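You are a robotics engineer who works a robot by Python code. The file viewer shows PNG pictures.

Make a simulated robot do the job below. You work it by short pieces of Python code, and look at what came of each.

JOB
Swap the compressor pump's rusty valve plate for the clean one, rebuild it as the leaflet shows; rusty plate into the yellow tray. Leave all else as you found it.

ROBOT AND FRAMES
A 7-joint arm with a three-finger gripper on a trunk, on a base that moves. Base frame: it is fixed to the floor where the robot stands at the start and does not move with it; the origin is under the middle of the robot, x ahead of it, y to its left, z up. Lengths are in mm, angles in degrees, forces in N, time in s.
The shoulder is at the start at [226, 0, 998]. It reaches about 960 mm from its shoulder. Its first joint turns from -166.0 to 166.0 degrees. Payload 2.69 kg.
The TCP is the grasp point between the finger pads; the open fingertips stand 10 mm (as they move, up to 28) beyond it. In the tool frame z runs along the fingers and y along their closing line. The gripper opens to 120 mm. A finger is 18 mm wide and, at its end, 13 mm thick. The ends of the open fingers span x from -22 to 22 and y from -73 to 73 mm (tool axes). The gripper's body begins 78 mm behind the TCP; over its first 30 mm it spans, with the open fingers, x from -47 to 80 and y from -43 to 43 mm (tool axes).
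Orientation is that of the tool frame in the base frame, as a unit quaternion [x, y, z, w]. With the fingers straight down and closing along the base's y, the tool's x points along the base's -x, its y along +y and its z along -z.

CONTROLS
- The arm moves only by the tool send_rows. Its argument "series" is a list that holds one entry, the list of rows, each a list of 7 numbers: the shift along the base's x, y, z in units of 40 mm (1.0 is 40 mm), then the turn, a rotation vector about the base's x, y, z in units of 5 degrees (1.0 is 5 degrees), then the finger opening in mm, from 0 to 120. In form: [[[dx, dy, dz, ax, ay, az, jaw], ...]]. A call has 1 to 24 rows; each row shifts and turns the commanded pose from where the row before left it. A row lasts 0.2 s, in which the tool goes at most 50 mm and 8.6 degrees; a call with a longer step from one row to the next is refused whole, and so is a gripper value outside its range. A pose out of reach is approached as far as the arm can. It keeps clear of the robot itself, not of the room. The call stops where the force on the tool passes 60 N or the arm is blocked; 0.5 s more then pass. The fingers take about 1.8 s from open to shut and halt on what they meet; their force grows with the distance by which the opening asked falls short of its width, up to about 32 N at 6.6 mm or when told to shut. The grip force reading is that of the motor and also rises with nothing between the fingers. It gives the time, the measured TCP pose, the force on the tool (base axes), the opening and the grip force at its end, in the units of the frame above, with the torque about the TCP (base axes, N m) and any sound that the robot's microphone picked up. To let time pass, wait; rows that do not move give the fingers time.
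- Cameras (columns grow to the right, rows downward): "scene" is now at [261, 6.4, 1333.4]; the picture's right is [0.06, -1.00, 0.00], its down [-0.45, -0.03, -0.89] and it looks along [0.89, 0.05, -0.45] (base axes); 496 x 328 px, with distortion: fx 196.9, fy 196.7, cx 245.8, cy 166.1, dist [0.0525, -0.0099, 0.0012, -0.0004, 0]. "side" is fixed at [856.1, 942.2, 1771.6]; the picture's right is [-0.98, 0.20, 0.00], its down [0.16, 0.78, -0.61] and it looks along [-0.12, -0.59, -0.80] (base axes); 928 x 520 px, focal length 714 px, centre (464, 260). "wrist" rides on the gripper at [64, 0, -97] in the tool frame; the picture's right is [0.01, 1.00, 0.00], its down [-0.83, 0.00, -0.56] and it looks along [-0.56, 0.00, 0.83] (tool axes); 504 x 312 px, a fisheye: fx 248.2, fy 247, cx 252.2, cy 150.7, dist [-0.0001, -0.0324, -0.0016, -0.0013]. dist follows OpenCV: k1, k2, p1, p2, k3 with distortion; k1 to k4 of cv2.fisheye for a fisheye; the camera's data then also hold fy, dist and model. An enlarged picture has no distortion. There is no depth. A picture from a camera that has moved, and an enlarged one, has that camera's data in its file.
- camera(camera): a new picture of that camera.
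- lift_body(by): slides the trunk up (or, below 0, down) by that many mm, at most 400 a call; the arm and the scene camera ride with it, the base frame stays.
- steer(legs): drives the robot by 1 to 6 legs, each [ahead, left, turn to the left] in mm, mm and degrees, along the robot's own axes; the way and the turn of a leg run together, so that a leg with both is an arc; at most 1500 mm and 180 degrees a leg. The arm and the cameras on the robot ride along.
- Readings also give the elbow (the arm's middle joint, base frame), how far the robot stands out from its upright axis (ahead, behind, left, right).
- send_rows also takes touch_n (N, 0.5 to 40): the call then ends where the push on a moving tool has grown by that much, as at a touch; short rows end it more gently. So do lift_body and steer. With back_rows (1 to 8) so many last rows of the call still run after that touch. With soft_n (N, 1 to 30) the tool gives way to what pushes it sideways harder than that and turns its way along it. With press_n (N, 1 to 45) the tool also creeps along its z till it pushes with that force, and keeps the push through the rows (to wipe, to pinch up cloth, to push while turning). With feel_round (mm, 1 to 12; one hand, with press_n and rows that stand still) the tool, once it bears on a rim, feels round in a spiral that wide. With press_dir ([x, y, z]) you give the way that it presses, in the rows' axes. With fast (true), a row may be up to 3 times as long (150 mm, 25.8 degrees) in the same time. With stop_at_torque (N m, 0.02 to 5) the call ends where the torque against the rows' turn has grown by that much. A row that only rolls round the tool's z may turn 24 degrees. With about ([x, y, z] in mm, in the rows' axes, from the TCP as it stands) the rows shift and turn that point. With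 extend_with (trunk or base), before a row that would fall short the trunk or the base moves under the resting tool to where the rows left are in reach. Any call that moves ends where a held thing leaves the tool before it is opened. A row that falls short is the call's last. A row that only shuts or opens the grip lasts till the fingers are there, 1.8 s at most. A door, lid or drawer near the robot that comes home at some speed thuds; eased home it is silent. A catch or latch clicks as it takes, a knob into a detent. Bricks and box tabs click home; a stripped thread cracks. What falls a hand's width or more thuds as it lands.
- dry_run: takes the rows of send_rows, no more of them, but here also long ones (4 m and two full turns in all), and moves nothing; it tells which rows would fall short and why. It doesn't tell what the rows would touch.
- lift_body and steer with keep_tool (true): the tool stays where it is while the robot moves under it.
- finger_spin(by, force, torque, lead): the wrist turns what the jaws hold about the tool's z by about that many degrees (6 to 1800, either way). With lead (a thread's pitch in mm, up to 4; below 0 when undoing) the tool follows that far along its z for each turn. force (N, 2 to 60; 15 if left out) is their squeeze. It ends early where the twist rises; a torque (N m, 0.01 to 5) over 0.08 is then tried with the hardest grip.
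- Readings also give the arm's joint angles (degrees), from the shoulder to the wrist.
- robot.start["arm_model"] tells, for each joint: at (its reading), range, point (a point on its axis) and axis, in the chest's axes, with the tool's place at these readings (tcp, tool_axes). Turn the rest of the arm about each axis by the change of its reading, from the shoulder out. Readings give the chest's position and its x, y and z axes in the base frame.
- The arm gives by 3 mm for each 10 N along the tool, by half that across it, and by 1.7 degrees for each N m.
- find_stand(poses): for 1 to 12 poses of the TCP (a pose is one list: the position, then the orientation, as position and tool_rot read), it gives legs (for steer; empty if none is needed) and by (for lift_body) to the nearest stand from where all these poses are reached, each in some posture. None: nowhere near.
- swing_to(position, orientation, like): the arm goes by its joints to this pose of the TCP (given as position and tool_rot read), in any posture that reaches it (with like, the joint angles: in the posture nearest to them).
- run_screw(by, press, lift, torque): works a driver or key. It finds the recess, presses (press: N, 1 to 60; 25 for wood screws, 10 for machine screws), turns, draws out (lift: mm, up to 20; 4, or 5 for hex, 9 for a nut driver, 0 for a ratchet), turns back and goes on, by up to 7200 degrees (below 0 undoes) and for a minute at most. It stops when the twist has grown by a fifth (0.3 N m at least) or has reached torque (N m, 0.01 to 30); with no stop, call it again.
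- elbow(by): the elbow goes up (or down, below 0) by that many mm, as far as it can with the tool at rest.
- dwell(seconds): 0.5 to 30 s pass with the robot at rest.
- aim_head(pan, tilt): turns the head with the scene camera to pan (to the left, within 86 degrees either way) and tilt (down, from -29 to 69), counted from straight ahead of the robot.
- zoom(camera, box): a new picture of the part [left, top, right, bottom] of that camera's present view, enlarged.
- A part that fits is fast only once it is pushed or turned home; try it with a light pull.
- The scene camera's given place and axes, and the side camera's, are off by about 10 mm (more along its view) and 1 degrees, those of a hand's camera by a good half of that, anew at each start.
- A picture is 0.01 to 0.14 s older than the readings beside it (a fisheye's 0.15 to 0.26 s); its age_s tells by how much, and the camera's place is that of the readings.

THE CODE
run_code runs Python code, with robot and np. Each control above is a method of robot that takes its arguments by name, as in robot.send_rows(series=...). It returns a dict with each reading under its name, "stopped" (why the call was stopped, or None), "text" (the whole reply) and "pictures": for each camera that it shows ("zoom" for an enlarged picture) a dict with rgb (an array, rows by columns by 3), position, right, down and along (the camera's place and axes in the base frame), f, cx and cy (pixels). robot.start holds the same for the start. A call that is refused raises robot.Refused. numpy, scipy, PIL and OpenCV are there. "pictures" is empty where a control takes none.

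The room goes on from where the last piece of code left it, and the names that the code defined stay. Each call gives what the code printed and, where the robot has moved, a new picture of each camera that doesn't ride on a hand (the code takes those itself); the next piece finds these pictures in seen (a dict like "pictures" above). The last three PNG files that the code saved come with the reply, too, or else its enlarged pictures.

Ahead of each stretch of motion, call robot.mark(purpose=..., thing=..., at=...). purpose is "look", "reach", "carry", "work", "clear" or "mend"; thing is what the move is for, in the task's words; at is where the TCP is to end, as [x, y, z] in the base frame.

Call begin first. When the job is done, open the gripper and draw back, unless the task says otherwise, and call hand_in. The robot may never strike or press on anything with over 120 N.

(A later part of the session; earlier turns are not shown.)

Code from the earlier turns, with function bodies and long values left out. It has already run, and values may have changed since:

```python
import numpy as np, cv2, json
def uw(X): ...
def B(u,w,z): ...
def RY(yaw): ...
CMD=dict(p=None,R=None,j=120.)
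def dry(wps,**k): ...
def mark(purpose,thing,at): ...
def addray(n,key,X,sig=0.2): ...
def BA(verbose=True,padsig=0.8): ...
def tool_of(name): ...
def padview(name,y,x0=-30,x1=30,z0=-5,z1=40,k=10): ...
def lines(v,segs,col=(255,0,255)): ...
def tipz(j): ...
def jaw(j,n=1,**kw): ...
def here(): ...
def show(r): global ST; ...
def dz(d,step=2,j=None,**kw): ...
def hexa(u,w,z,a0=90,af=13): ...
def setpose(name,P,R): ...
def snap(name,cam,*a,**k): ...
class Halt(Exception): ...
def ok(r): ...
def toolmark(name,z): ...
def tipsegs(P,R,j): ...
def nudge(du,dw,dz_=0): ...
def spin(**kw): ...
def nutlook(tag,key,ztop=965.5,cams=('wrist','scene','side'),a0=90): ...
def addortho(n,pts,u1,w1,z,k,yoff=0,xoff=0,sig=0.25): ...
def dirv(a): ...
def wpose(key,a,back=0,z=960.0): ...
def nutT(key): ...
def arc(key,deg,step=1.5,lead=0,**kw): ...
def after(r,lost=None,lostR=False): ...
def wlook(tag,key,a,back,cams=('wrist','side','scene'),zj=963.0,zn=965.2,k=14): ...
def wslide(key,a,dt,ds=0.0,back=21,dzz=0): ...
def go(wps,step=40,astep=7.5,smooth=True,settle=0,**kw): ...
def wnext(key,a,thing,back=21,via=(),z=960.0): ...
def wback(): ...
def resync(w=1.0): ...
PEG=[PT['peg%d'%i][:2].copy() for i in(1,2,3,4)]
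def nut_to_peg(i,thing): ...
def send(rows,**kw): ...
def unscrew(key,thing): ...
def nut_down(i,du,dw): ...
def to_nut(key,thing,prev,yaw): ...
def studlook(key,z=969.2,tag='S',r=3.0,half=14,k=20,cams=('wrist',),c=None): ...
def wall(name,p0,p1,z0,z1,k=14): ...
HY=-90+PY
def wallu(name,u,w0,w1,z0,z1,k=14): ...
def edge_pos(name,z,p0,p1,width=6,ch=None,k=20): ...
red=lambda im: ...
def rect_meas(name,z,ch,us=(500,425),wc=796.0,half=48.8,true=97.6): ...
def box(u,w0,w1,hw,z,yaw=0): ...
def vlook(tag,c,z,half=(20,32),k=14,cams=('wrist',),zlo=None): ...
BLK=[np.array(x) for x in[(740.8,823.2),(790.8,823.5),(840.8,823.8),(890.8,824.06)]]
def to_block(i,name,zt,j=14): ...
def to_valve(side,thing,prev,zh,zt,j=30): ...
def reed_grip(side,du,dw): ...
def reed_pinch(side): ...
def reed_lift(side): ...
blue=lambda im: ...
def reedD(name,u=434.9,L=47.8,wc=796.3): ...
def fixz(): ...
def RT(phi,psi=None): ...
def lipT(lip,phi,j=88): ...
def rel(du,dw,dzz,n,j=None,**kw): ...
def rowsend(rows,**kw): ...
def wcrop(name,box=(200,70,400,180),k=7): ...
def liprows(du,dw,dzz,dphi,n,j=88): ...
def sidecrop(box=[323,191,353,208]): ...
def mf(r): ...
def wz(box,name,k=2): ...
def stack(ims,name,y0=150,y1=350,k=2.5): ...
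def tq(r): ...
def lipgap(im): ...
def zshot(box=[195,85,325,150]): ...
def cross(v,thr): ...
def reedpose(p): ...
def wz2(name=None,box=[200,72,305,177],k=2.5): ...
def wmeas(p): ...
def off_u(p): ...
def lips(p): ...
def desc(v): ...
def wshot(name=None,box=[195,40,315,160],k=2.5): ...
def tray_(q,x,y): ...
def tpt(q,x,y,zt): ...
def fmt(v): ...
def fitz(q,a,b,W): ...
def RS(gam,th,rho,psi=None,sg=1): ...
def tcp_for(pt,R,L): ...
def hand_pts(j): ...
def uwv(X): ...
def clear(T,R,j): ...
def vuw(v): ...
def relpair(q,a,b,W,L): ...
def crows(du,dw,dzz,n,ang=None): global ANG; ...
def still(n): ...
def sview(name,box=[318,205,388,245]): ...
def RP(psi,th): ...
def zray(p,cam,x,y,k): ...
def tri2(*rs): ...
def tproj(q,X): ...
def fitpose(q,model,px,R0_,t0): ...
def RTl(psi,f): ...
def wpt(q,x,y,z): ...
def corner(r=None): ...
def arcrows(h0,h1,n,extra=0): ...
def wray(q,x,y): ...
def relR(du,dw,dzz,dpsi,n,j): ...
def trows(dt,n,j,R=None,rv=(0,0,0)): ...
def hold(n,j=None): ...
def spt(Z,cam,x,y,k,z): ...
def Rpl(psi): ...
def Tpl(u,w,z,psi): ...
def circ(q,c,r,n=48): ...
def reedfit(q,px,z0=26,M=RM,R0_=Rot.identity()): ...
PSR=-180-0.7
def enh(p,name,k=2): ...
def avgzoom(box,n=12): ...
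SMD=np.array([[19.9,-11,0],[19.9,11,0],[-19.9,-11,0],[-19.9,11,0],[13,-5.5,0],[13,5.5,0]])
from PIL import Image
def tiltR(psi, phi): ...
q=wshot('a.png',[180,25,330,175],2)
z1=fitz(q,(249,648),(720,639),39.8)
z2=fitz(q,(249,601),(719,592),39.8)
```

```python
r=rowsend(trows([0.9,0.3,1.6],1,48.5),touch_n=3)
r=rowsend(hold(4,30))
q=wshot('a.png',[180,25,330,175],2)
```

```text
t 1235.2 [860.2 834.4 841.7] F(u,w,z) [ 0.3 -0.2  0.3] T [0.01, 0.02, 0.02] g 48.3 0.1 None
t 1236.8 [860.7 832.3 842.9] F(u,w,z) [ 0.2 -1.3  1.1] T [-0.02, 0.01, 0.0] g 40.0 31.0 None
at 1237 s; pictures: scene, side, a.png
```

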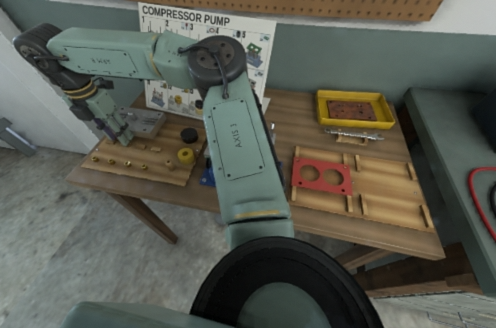

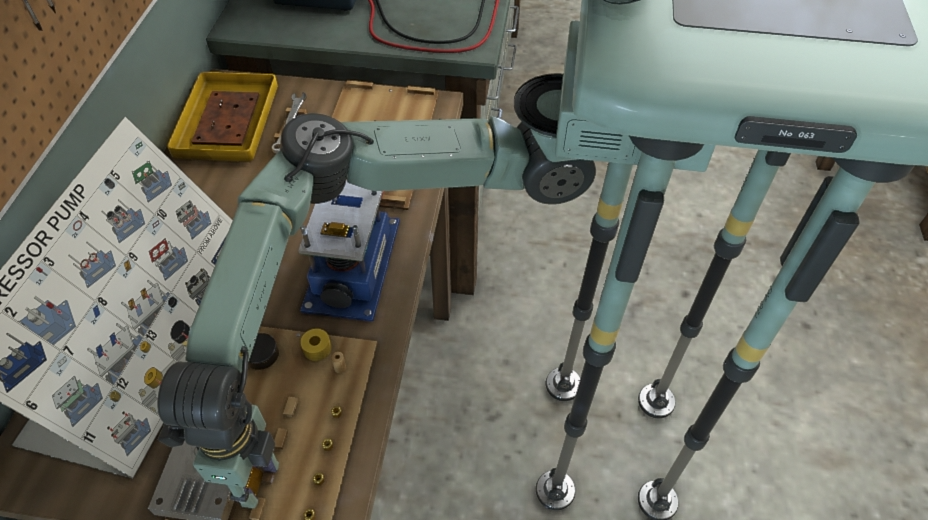

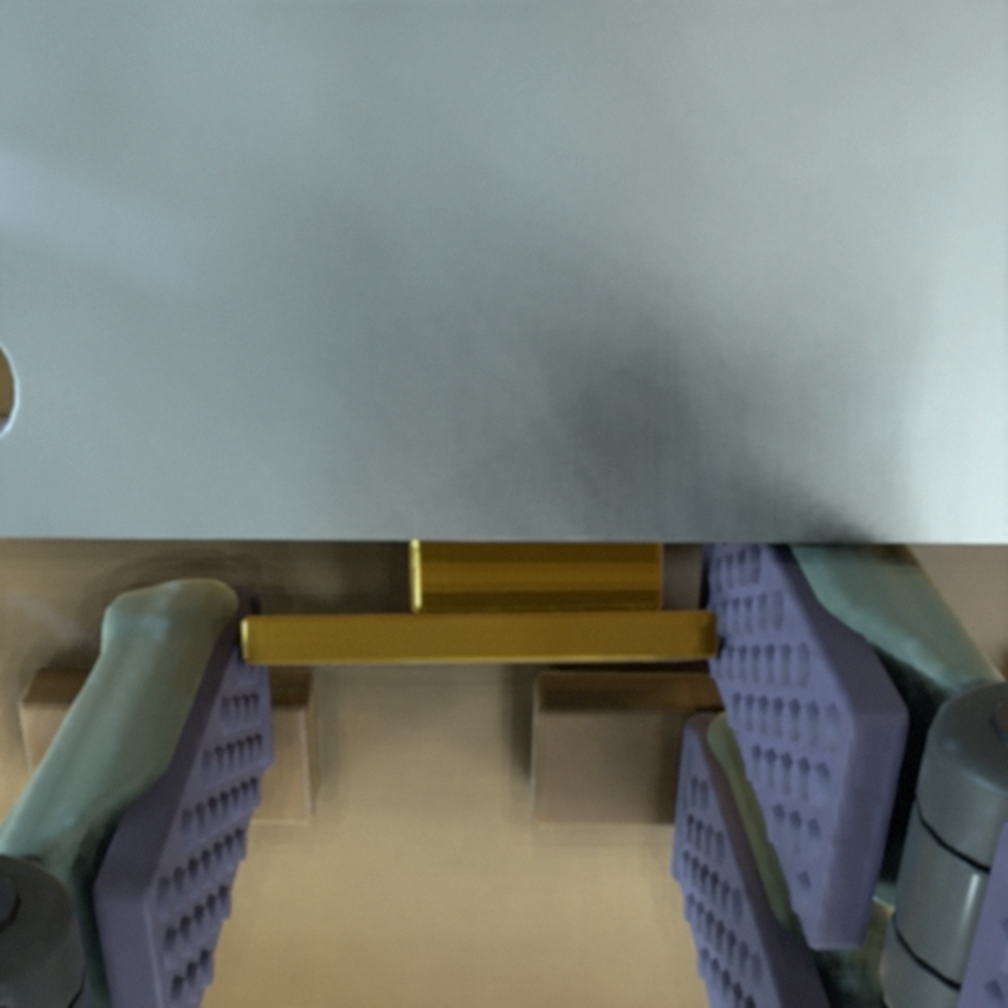

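```python
CMD['R']=RY(-180); CMD['j']=30
mark('mend','brass stop',(847,766,838))
wps=[((860.6,831,861),-180,30,10),((857,812,876),tiltR(-180,20),30),((850,780,869),tiltR(-180,55),30),((847,766,848),tiltR(-180,70),30,15)]
r=go(wps,astep=6,settle=3)
q=wshot('a.png',[180,25,330,175],2)
sview('b.png',[225,415,365,520])
pc=robot.zoom(camera='scene',box=[60,110,180,190])['pictures']['zoom']
Image.fromarray(pc['rgb']).resize((pc['rgb'].shape[1]*2,pc['rgb'].shape[0]*2),Image.LANCZOS).save('c.png')
```

```text
t1240.9 read [846.4, 767.6, 847.3] F [-0.9, -0.7, 0.1] T [0.01, 0.01, 0.01] g 40.0 31.1 J [-39, 112, -120, 105, -120, 110, 139]
    mean force: [0.32, -0.43, -0.62]
    est [846.52, 766.55, 847.6] rot [-0.17, 103.35, -147.34] resid [-0.8, 0.9, -0.6] [-0.23, -0.26, -0.09]
at 1241 s; pictures: scene, side, a.png, b.png, c.png
```

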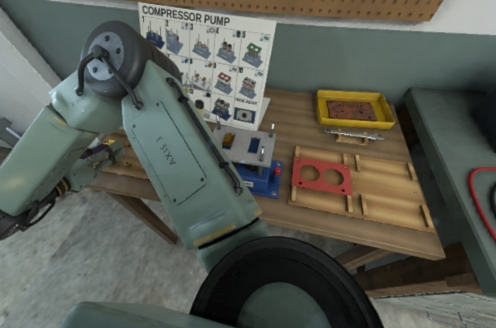

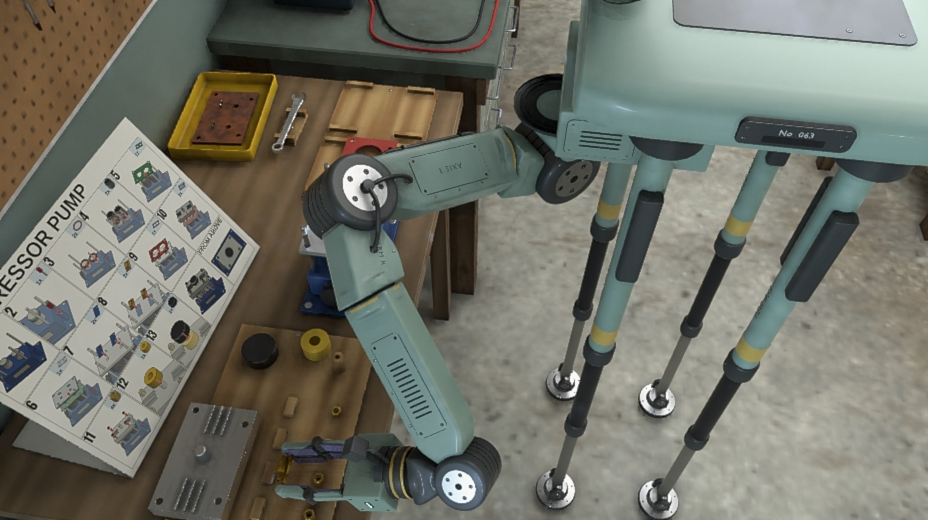

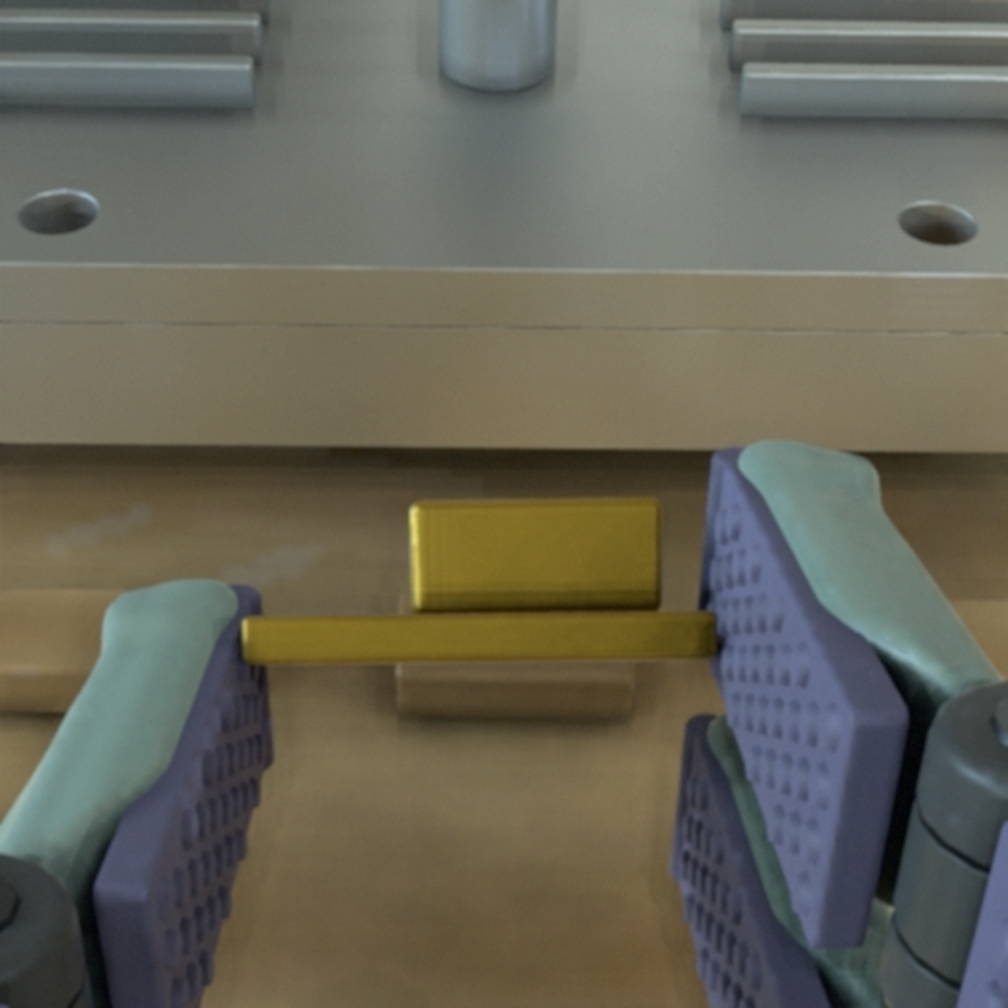

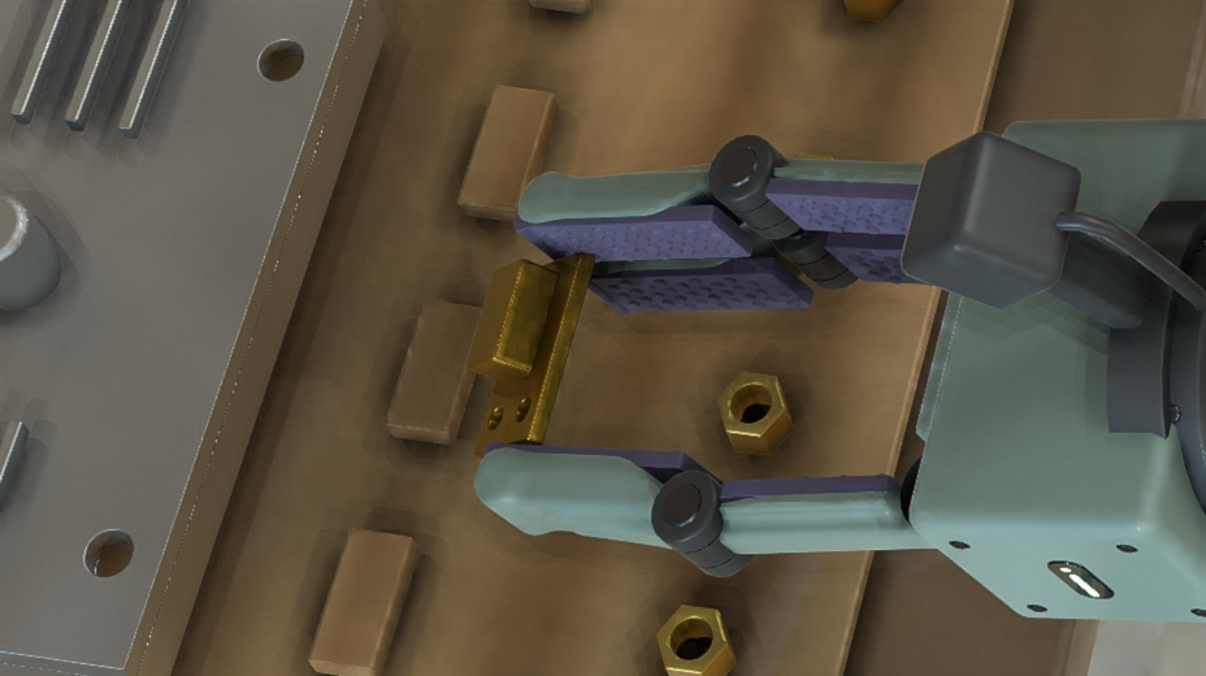

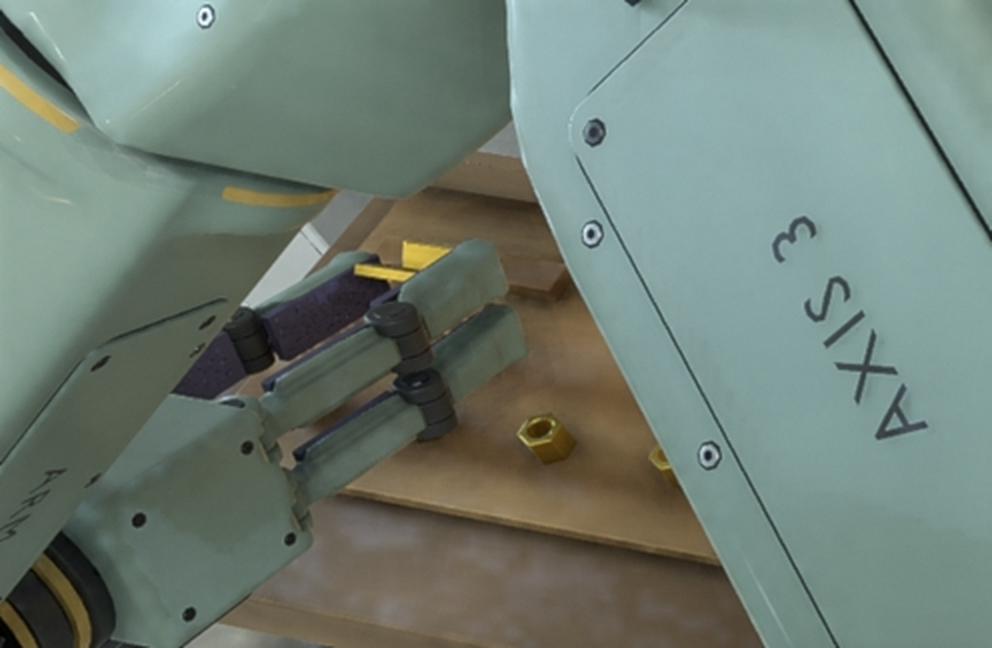

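```python
r=rowsend(rel(0,0,-12,3,30),touch_n=2.5)
if r['stopped']: r=rowsend(rel(0,0,1,1,30)+hold(3,52))
else: r=rowsend(hold(3,52))
print(r['text'][-300:])
sview('b.png',[245,440,325,520])
q=wshot('a.png',[180,45,330,195],2)
```

```text
t 1242.4 [845.9 767.7 835.9] F(u,w,z) [0.3 0.1 0.7] T [-0.06, 0.04, 0.0] g 40.0 30.6 stopped in row 3: the force on the tool changed by as much as was asked; the commanded pose now lies on the row's line, as far along as the tool got
t 1243.5 [845.7 767.1 836.7] F(u,w,z) [-0.3 -0.2  0.5] T [0.0, -0.02, 0.04] g 52.3 0.2 None
e tool's z of: [30.0, -310.0]
trunk travel left (down, up): [-574.0, 39.0]
robot x, y, heading: [360.0, 262.3, -19.3]
stands out: [550.0, 306.0, 536.0, 306.0]
chest position: [477.3, 222.3, 997.8]
chest axes: [[0.943, -0.3329, 0.0], [0.3329, 0.943, 0.0], [0.0, 0.0, 1.0]]
head pan, tilt: [13.9, 55.1]
at 1244 s; pictures: scene, side, b.png, a.png
```

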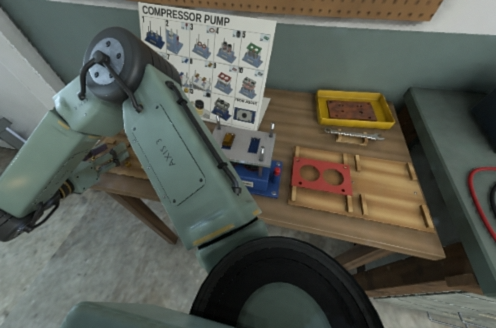

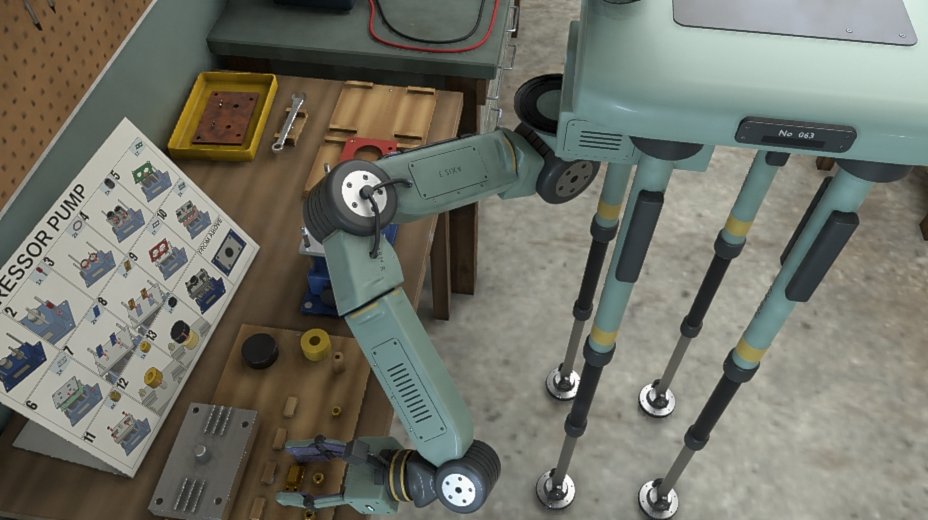

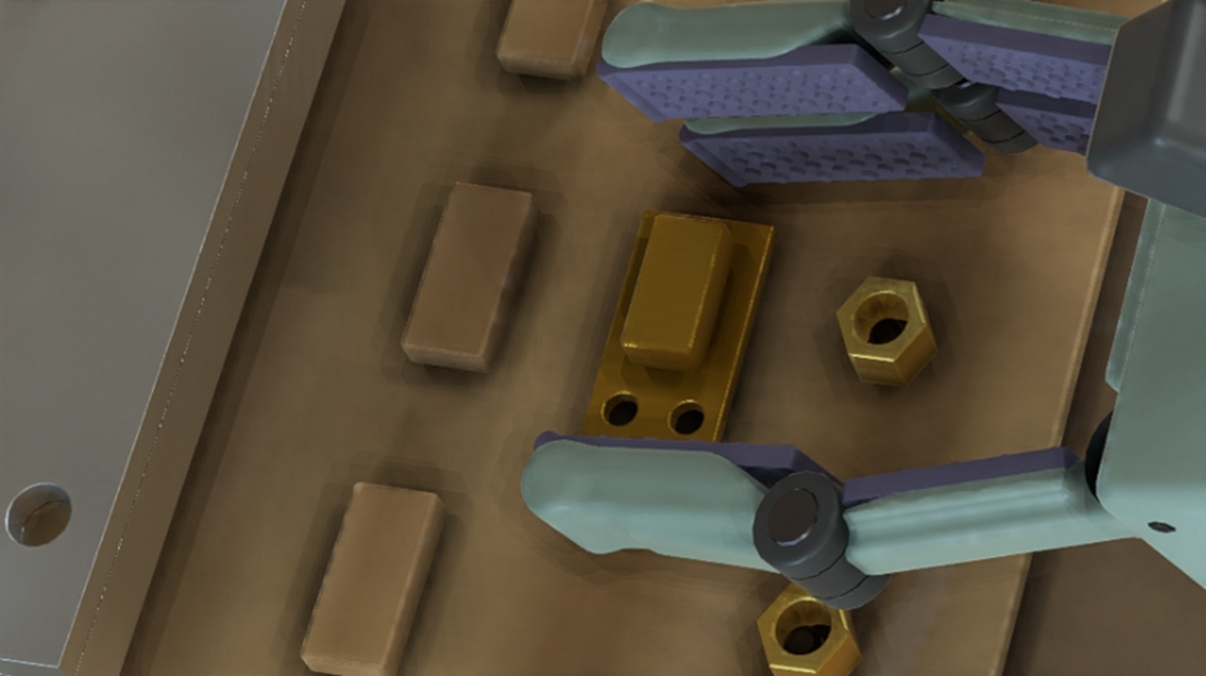

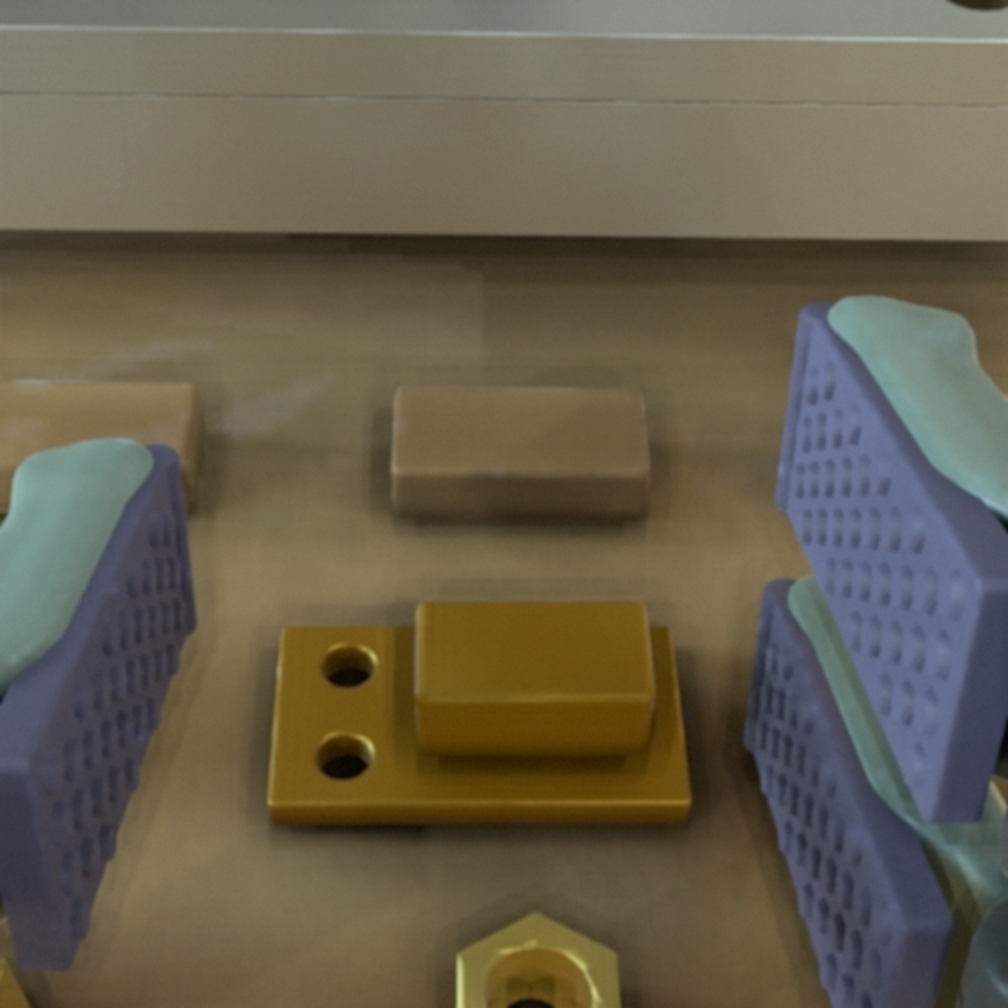

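```python
R0_=q['tR'].inv()*RY(HY)
px=[(267,805),(692,805),(281,628),(669,627)]
# SMD order: (+x,-y),(+x,+y),(-x,-y),(-x,+y); at psi=-90 +x=+u, +y=rear
pts=[(267,805),(281,628),(692,805),(669,627),(346,753),(349,666)]
Rf,tf,e=fitpose(q,SMD,pts,R0_,[-22,0,30]); print((R0_.inv()*Rf).as_rotvec(degrees=True),tf,e)
Cw=uw(q['tp']+q['tR'].apply(tf)); print('centre',Cw.round(1))
print([wpt(q,*p,808.5).round(1) for p in pts])
def onplane(px,zs):
    o,d=tray_(q,*px); o=Rf.inv().apply(o-tf); d=Rf.inv().apply(d); return o+d*(zs-o[2])/d[2]
print('boss base',onplane((417,755),0).round(1),onplane((650,755),0).round(1))
for h in (8,9,10,11): print(h,[onplane(p,-h).round(1) for p in [(415,697),(655,697),(417,602),(645,602)]])
```

```text
[ 1.5  1.  -1.1] [-20.    0.1  29.3] 3.0865445230080013
centre [844.7 789.  808.6]
[array([864.7, 778.1, 808.5]), array([864.9, 799.6, 808.5]), array([824.7, 778.1, 808.5]), array([825.1, 799.9, 808.5]), array([857.6, 784. , 808.5]), array([857.7, 794.7, 808.5])]
boss base [ 6.1 -5.3  0. ] [-16.4  -5.3  -0. ]
8 [array([ 6.2, -4.6, -8. ]), array([-16. ,  -4.5,  -8. ]), array([ 6.1,  7.1, -8. ]), array([-16.1,   7.3,  -8. ])]
9 [array([ 6.2, -5.4, -9. ]), array([-15.8,  -5.3,  -9. ]), array([ 6.1,  6.2, -9. ]), array([-15.9,   6.4,  -9. ])]
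10 [array([  6.2,  -6.2, -10. ]), array([-15.6,  -6.1, -10. ]), array([  6.1,   5.3, -10. ]), array([-15.7,   5.5, -10. ])]
11 [array([  6.2,  -7. , -11. ]), array([-15.4,  -6.9, -11. ]), array([  6.1,   4.4, -11. ]), array([-15.5,   4.6, -11. ])]
at 1244 s; pictures: none, as the robot has not moved
```

```python
CMD['R']=tiltR(-180,70); CMD['j']=52
mark('reach','brass stop',(833.5,788.9,840))
Rm=tiltR(-150,38)
wps=[((846,765,865),tiltR(-180,64),52,15),((842,775,892),Rm,30),((834,788,880),RY(-98),19),((833.5,788.9,862),HY,19,12)]
dry(wps)
r=go(wps,astep=7.5,settle=3)
q=wshot('a.png',[195,40,315,160],2)
print(uw(q['tp']).round(1))
```

```text
21 every row is in reach
t1248.4 read [833.5, 788.5, 862.5] F [0.5, -0.2, -0.8] T [0.01, -0.0, 0.0] g 19.1 0.0 J [-13, 100, -86, 87, -80, 94, 11]
    mean force: [0.12, -0.12, -0.06]
    est [832.85, 789.14, 862.68] rot [0.17, 0.05, -90.41] resid [-1.1, 0.4, 1.1] [0.19, 0.37, -0.1]
[831.4 790.2 863.8]
at 1248 s; pictures: scene, side, a.png
```

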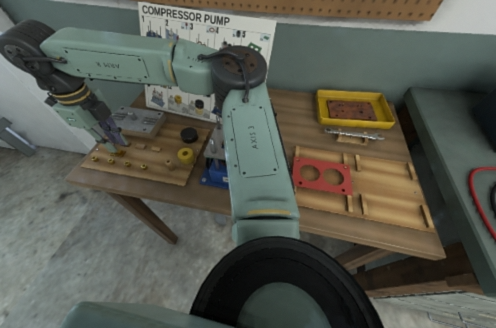

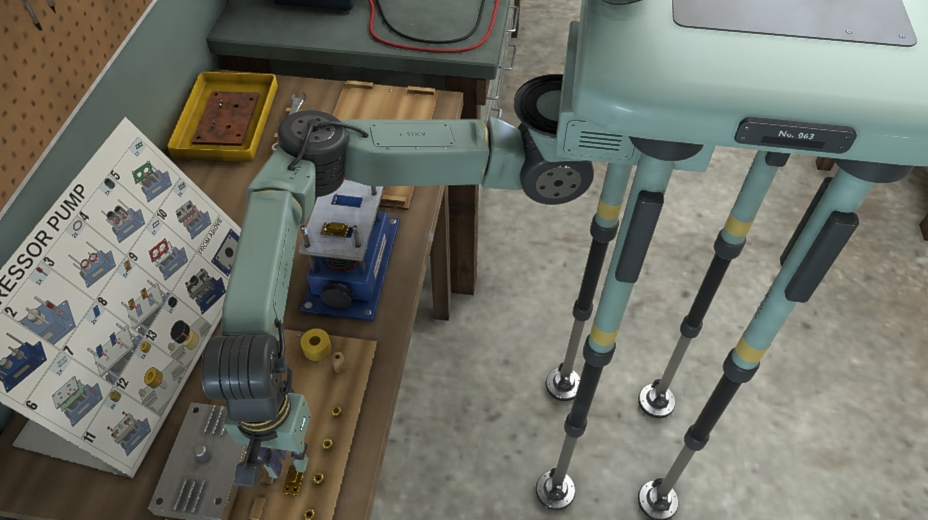

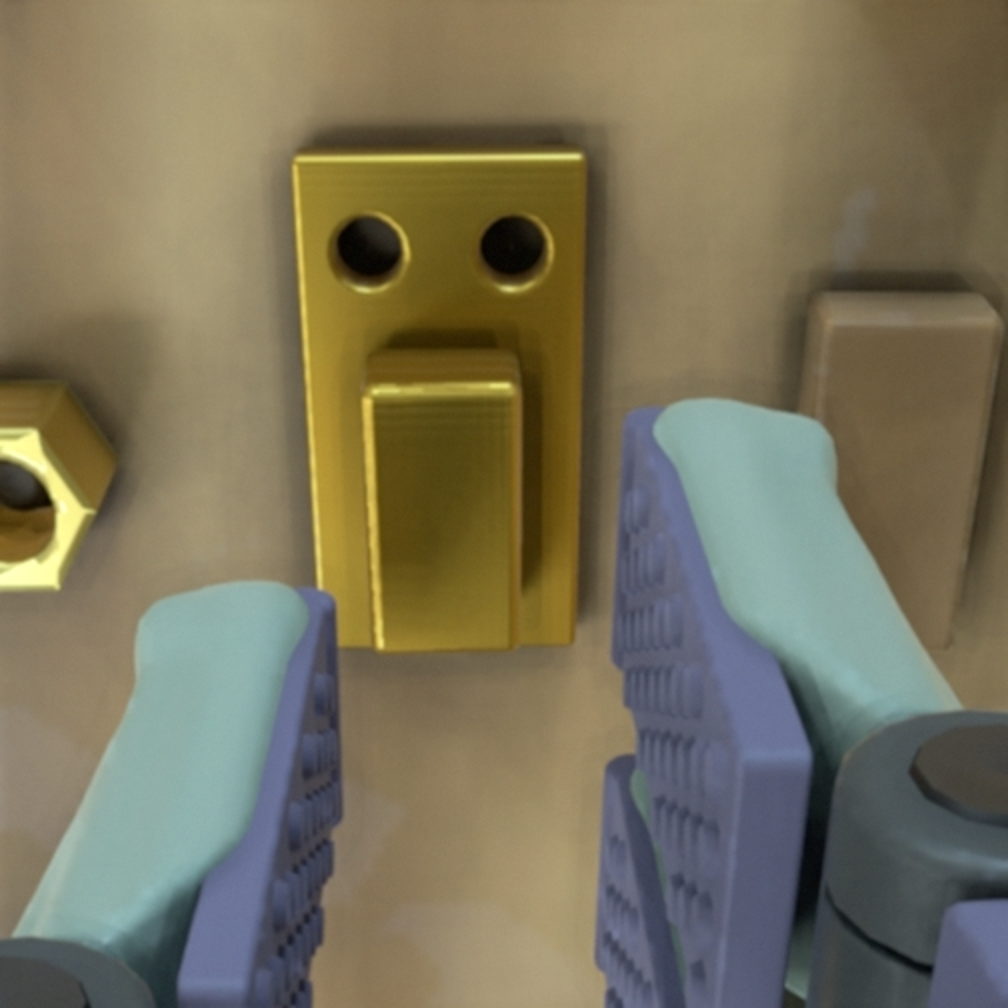

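```python
Rf,tf=reedfit(q,[(292,157),(586,153),(321,647),(574,644),(370,253),(514,252)],54,M=SMD)
dzz_=tf[2]-28.5
r=rowsend(trows([tf[0]-11.3,tf[1],dzz_-8],3,19)+trows([0,0,8],3,19),touch_n=2.5)
r=rowsend((trows([0,0,-0.8],1,0) if r['stopped'] else [])+hold(4,0))
q=wshot('a.png',[195,20,315,140],2)
```

```text
rot [ 0.5 -0.8 -0.8] t [11.2 -2.3 56. ] e 1.48
t 1250.4 [832.7 787.8 837.5] F(u,w,z) [-0.7 -0.4  0.8] T [-0.04, 0.0, -0.04] g 19.1 0.0 stopped in row 6: the force on the tool changed by as much as was asked; the commanded pose now lies on the row's line, as far along as the tool got
t 1252.0 [833.  787.4 838.1] F(u,w,z) [0.  0.  0.6] T [0.04, -0.04, -0.01] g 12.0 31.9 None
at 1252 s; pictures: scene, side, a.png
```

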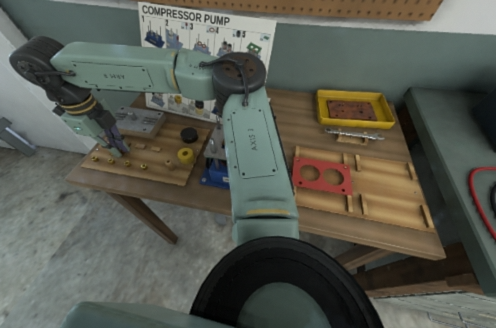

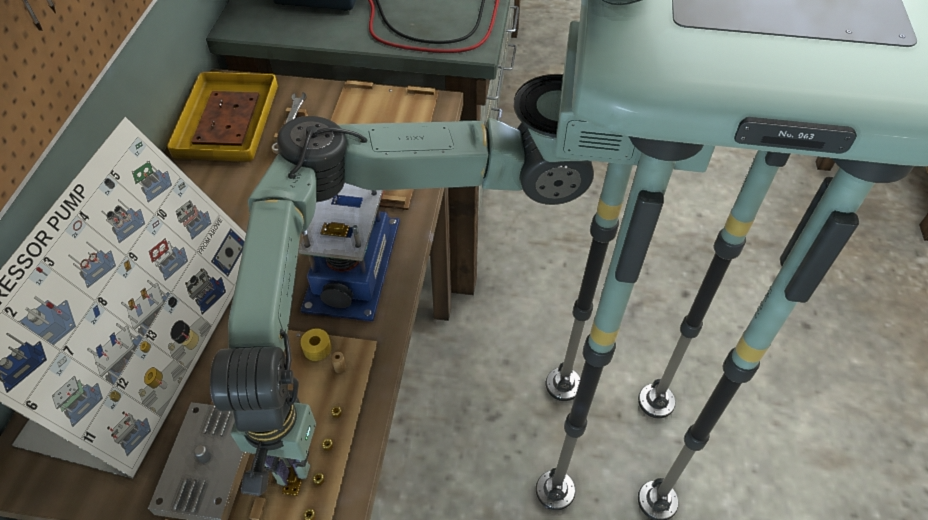

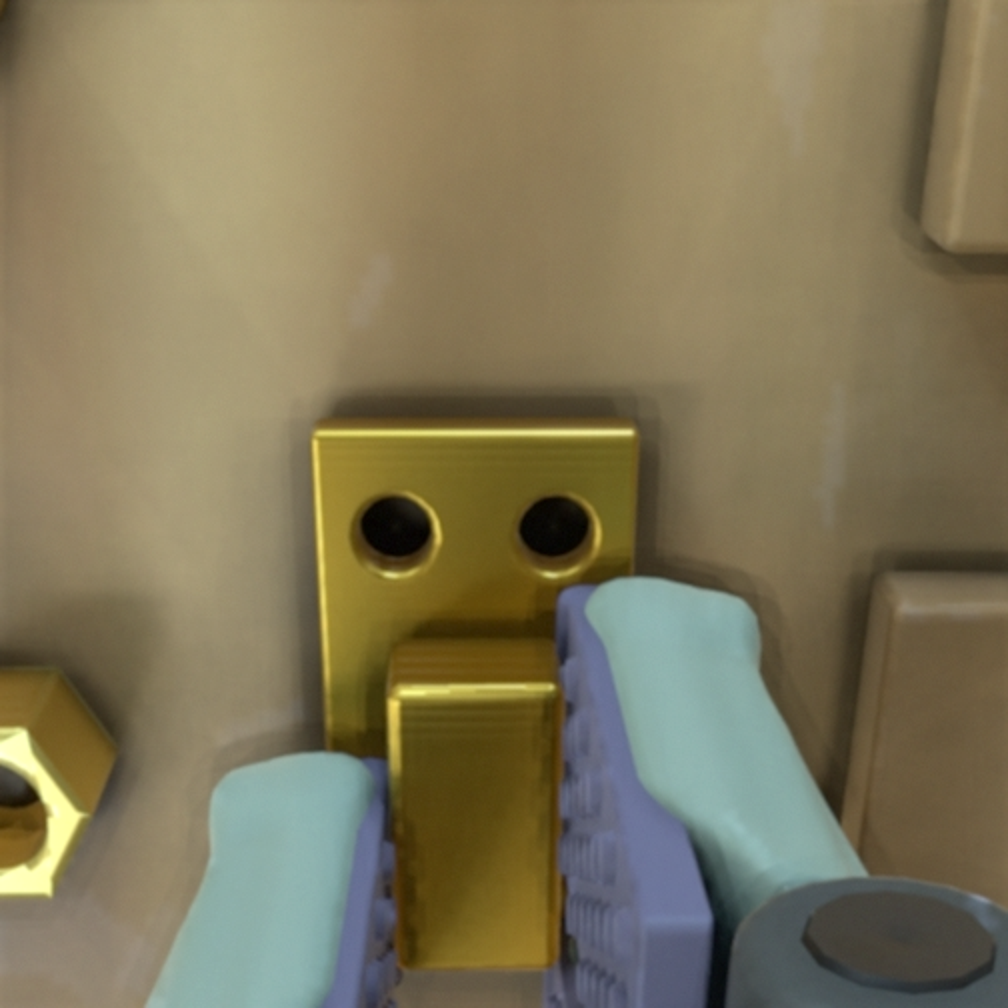

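```python
SB=np.array([[19.9,-11,0],[19.9,11,0],[13,-5.5,0],[13,5.5,0],[6.1,-5.8,-9.4],[6.1,5.8,-9.4],[-15.9,-5.8,-9.4],[-15.9,5.8,-9.4]])
Rf,tf=reedfit(q,[(312,430),(638,430),(395,534),(557,534),(387,693),(565,691),(398,969),(557,968)],29,M=SB)
HM=tf+Rf.apply([13,0,0]); print(HM)
T=tcp_for((433.9,813.3,935.3+4+2.5),RY(PSR),HM); print(np.round(T,1))
print(clear(T,RY(PSR),12), clear((T[0],T[1],959.5),RY(PSR),18))
mark('carry','brass stop',(T[0],T[1],959.5))
CMD['j']=0; CMD['R']=RY(HY)
wps=[((833,787.4,868),HY,0,15),((760,790,965),-112,0),((650,792,1020),-142,0),((480,792,1022),-177,0),((T[0],T[1],1002),PSR,0,25),(T,PSR,0,12)]
r=go(wps,step=36,astep=7,settle=3)
q=wshot('a.png',[195,20,315,140],2)
q2=wshot('b.png',[215,45,295,125],2)
```

```text
rot [-0.6  3.3 -0.7] t [11.8  0.  29. ] e 5.48
[24.8 -0.1 28.2]
[434.1 788.5 970. ]
(3.4, 14.2) (2.7, 3.7)
t1253.7 read [797.0, 789.1, 917.6] F [1.0, 0.5, 0.5] T [0.0, 0.04, 0.04] g 0.1 24.7 J [-8, 105, -82, 92, -74, 97, 22]
    stopped in row 7: the held thing left the tool; the commanded pose is now the measured one
    est [796.36, 788.6, 918.39] rot [0.19, 0.36, -101.63] resid [362.3, 0.1, -51.6] [-0.63, 0.32, 79.07]
at 1254 s; pictures: scene, side, a.png, b.png
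```

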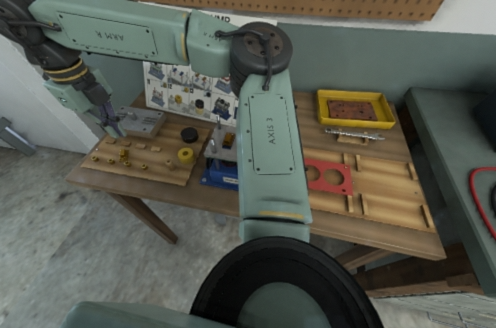

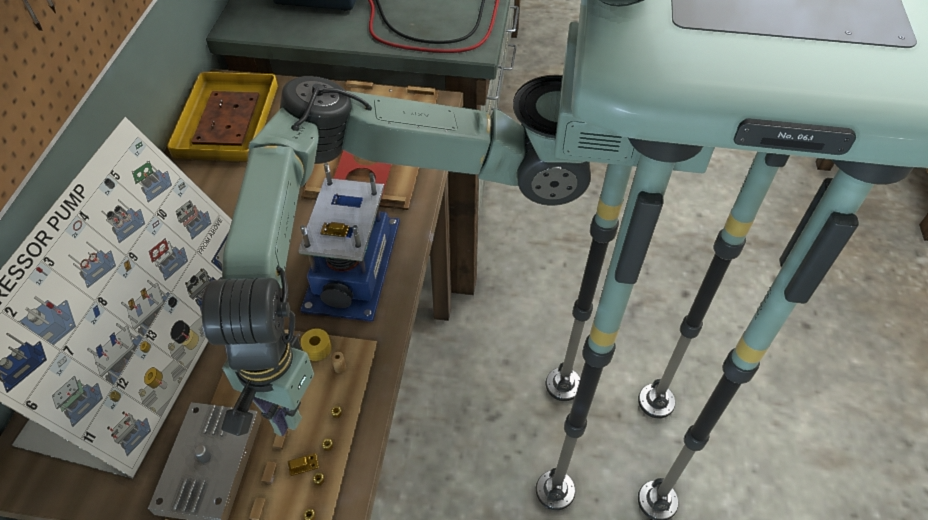

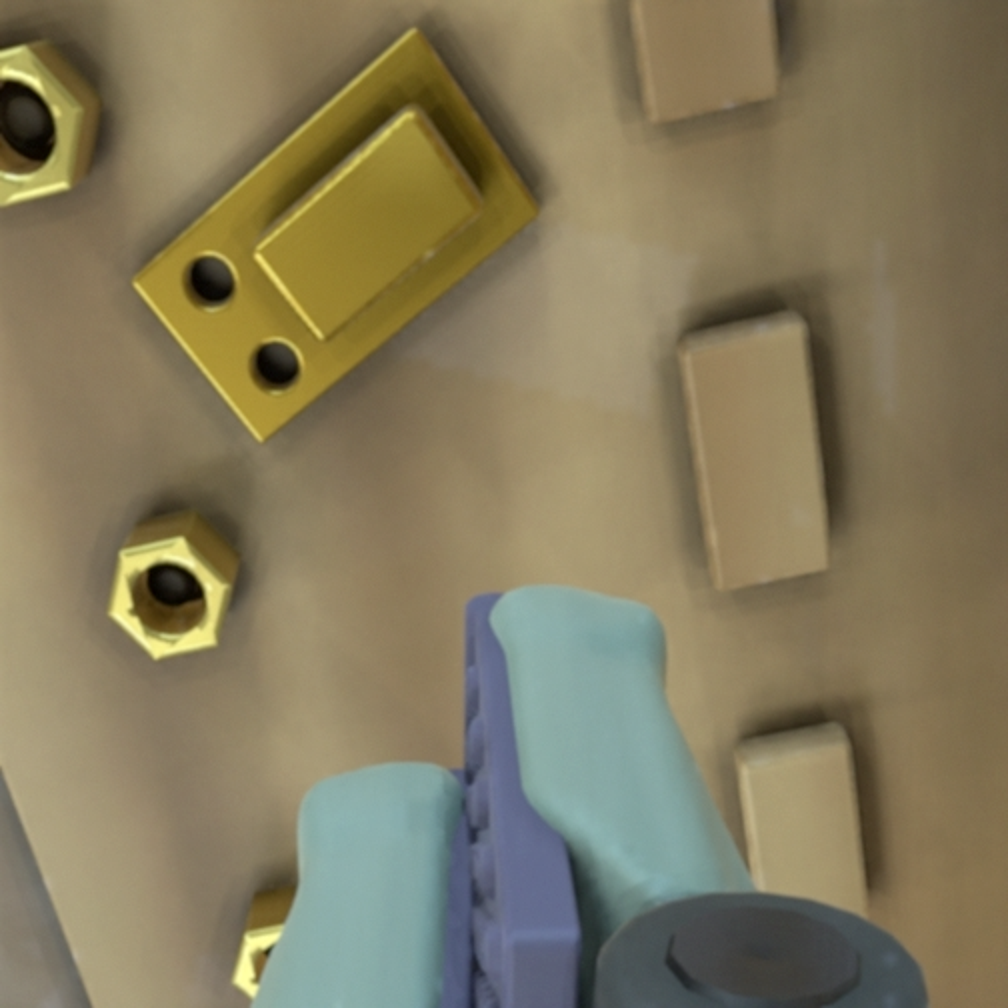

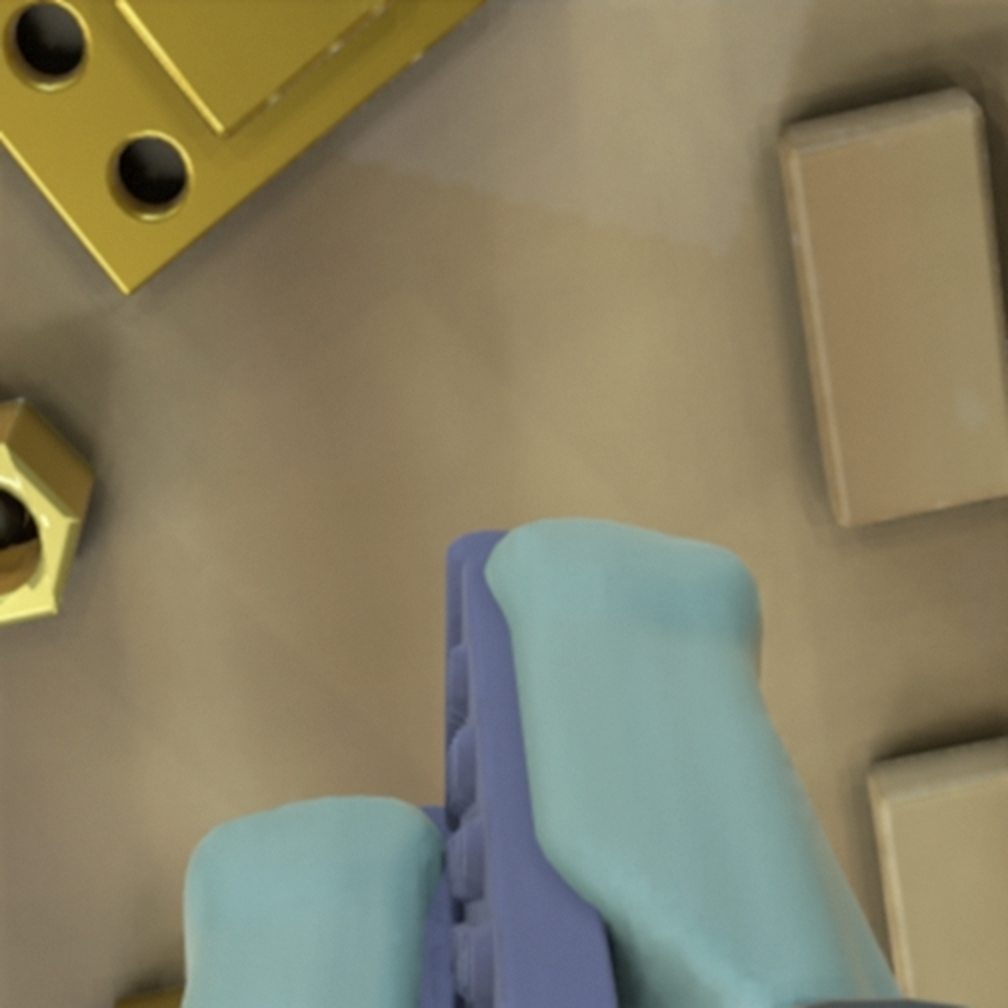

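```python
pts=[(261,442),(133,283),(540,211),(416,27),(275,366),(210,281)]
W=np.array([wpt(q,*p,808.5) for p in pts]); print(W.round(1))
cen=W[:4].mean(0); ax=(W[0]+W[1]-W[2]-W[3])[:2]; L=np.linalg.norm(ax)/2; ax/=np.linalg.norm(ax); print(cen,ax,L,np.linalg.norm(W[0]-W[1]))
psi=np.degrees(np.arctan2(-ax[0],-ax[1])); print('psi',psi, vuw(RY(psi).apply([1,0,0])),vuw(RY(psi).apply([0,1,0])))
print('boss top',[wpt(q,*p,818.2).round(1) for p in [(323,340),(254,254),(484,202),(412,104)]])
print('nut',wpt(q,166,598,816.5).round(1),[wpt(q,*p,816.5).round(1) for p in [(186,536),(231,585),(215,648),(158,659),(110,608),(122,549)]],wpt(q,72,190,816.5).round(1),wpt(q,87,112,816.5).round(1),wpt(q,25,58,816.5).round(1))
print('blk',[wpt(q,*p,812.5).round(1) for p in [(649,123),(777,95),(680,350),(807,320),(718,590)]])
```

```text
[[810.7 768.  808.5]
 [829.1 759.  808.5]
 [827.5 802.2 808.5]
 [846.  793.2 808.5]
 [818.1 771.5 808.5]
 [827.7 767.  808.5]]
[828.3 780.6 808.5] [-0.4 -0.9] 38.10984175870176 20.429821003131476
psi 26.206450827605806 [-0.4 -0.9  0. ] [ 0.9 -0.4  0. ]
boss top [array([821.4, 778.3, 818.2]), array([830.6, 773.5, 818.2]), array([830.7, 796.8, 818.2]), array([840.4, 791.7, 818.2])]
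nut [798.3 754.5 816.5] [array([804.5, 758.6, 816.5]), array([798.3, 762. , 816.5]), array([791.7, 758.3, 816.5]), array([791.7, 751.6, 816.5]), array([798.5, 748.1, 816.5]), array([804.5, 751.4, 816.5])] [839.5 757.2 816.5] [845.7 760.8 816.5] [851.1 756.4 816.5]
blk [array([833.7, 814.2, 812.5]), array([833.6, 826.9, 812.5]), array([812. , 814.3, 812.5]), array([812.3, 827.8, 812.5]), array([785.6, 815.1, 812.5])]
at 1254 s; pictures: none, as the robot has not moved
```

```python
q=wshot('a.png',[185,5,305,125],2)
print(uw(q['tp']).round(1))
ps=robot.zoom(camera='side',box=[270,435,350,495])['pictures']['zoom']
Image.fromarray(ps['rgb']).save('b.png')
```

```text
[795.7 788.1 919.2]
at 1254 s; pictures: a.png, b.png
```

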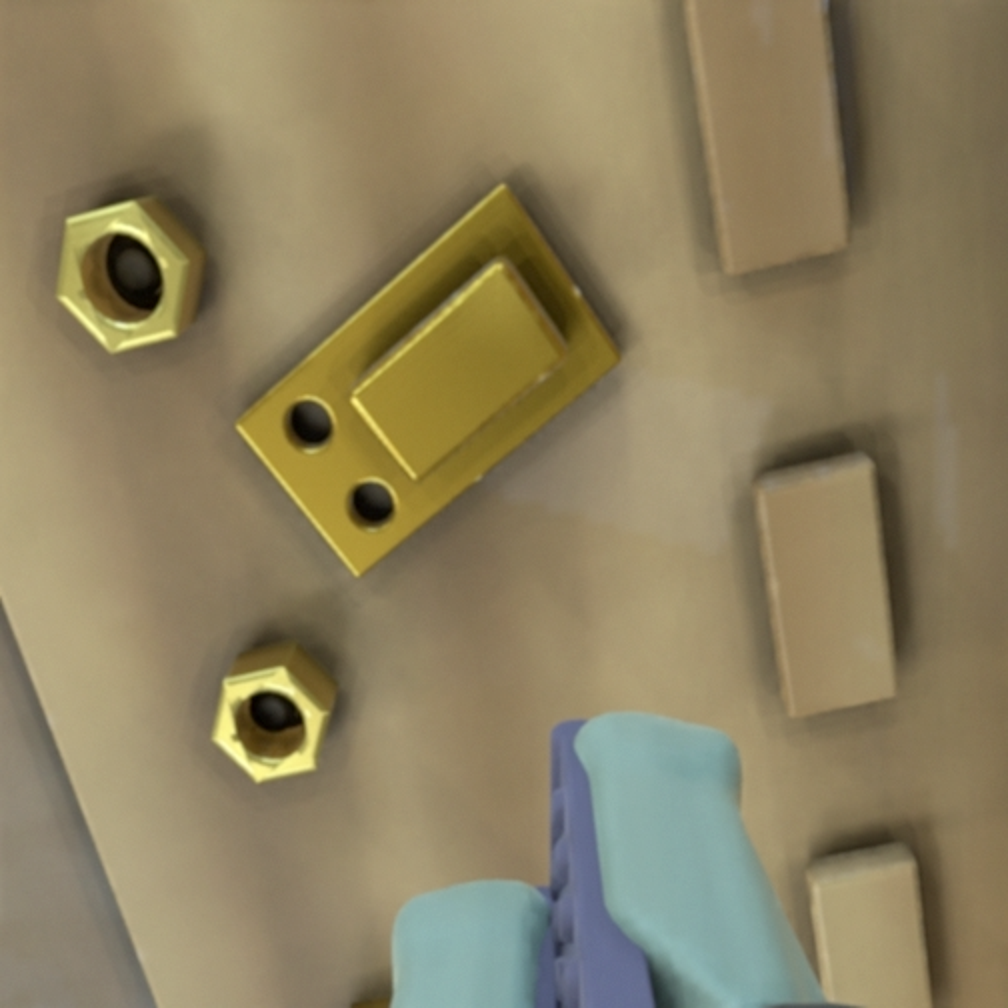

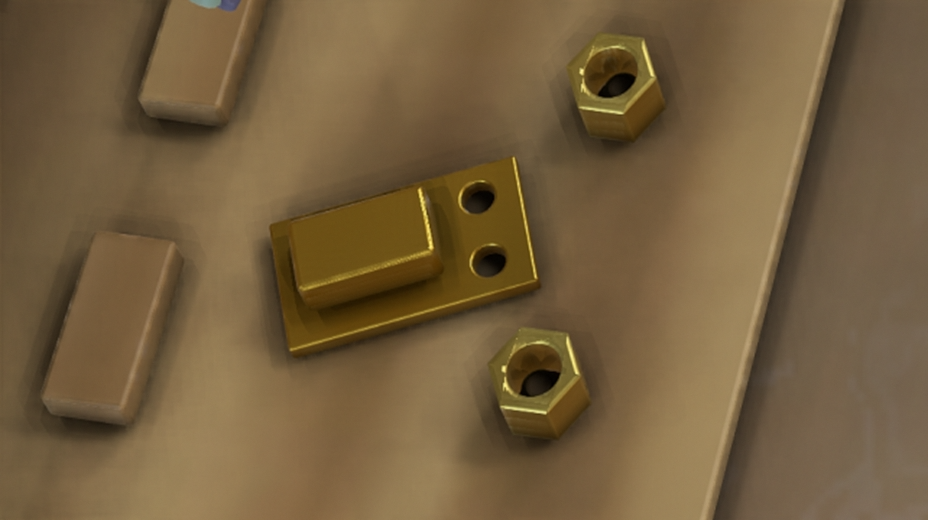

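```python
n1=spt(ps,'side',611,72,1,816.5); n2=spt(ps,'side',534,370,1,816.5); print(n1,n2,PEG)
off=(np.array(PEG[1])[:2]+np.array(PEG[2])[:2])/2-(n1+n2)[:2]/2; print(off)
W=np.array([spt(ps,'side',*p,1,808.5) for p in [(515,157),(540,281),(271,225),(289,350)]])[:,:2]+off
cen=W.mean(0); ax=W[0]+W[1]-W[2]-W[3]; L=np.linalg.norm(ax)/2; ax/=np.linalg.norm(ax)
psi=np.degrees(np.arctan2(-ax[0],-ax[1])); print(W.round(1),cen,L,psi)
BC=cen-ax*4.9; print('boss',BC)
def room(c,psi,j):
    X=uwv(B(c[0],c[1],838.5)+RY(psi).apply(hand_pts(j))); X=X[X[:,2]<817.5]
    dn=min(np.hypot(X[:,0]-p[0],X[:,1]-p[1]).min()-7.5 for p in PEG)
    Y=X[X[:,2]<813.5]
    db=min(np.hypot(np.maximum(abs(Y[:,0]-b[0])-14,0),np.maximum(abs(Y[:,1]-b[1])-6.7,0)).min() for b in BLK)
    return round(dn,1),round(db,1)
for p_ in (psi,psi-180): print(p_,[room(BC,p_,j) for j in (16,19)])
```

```text
[791.1 754.5 816.5] [840.7 754.  816.5] [array([741.3, 753.5]), array([791.3, 753.9]), array([841.2, 754. ]), array([891.1, 754.5])]
[ 0.3 -0.2]
[[804.5 768. ]
 [824.1 758.6]
 [821.1 803.9]
 [840.6 795.1]] [822.6 781.4] 39.78239618459329 24.557108520327464
boss [824.6 785.9]
24.557108520327464 [(np.float64(-0.7), np.float64(13.8)), (np.float64(-2.2), np.float64(12.9))]
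-155.44289147967254 [(np.float64(6.6), np.float64(6.6)), (np.float64(6.0), np.float64(6.8))]
at 1254 s; pictures: none, as the robot has not moved
```

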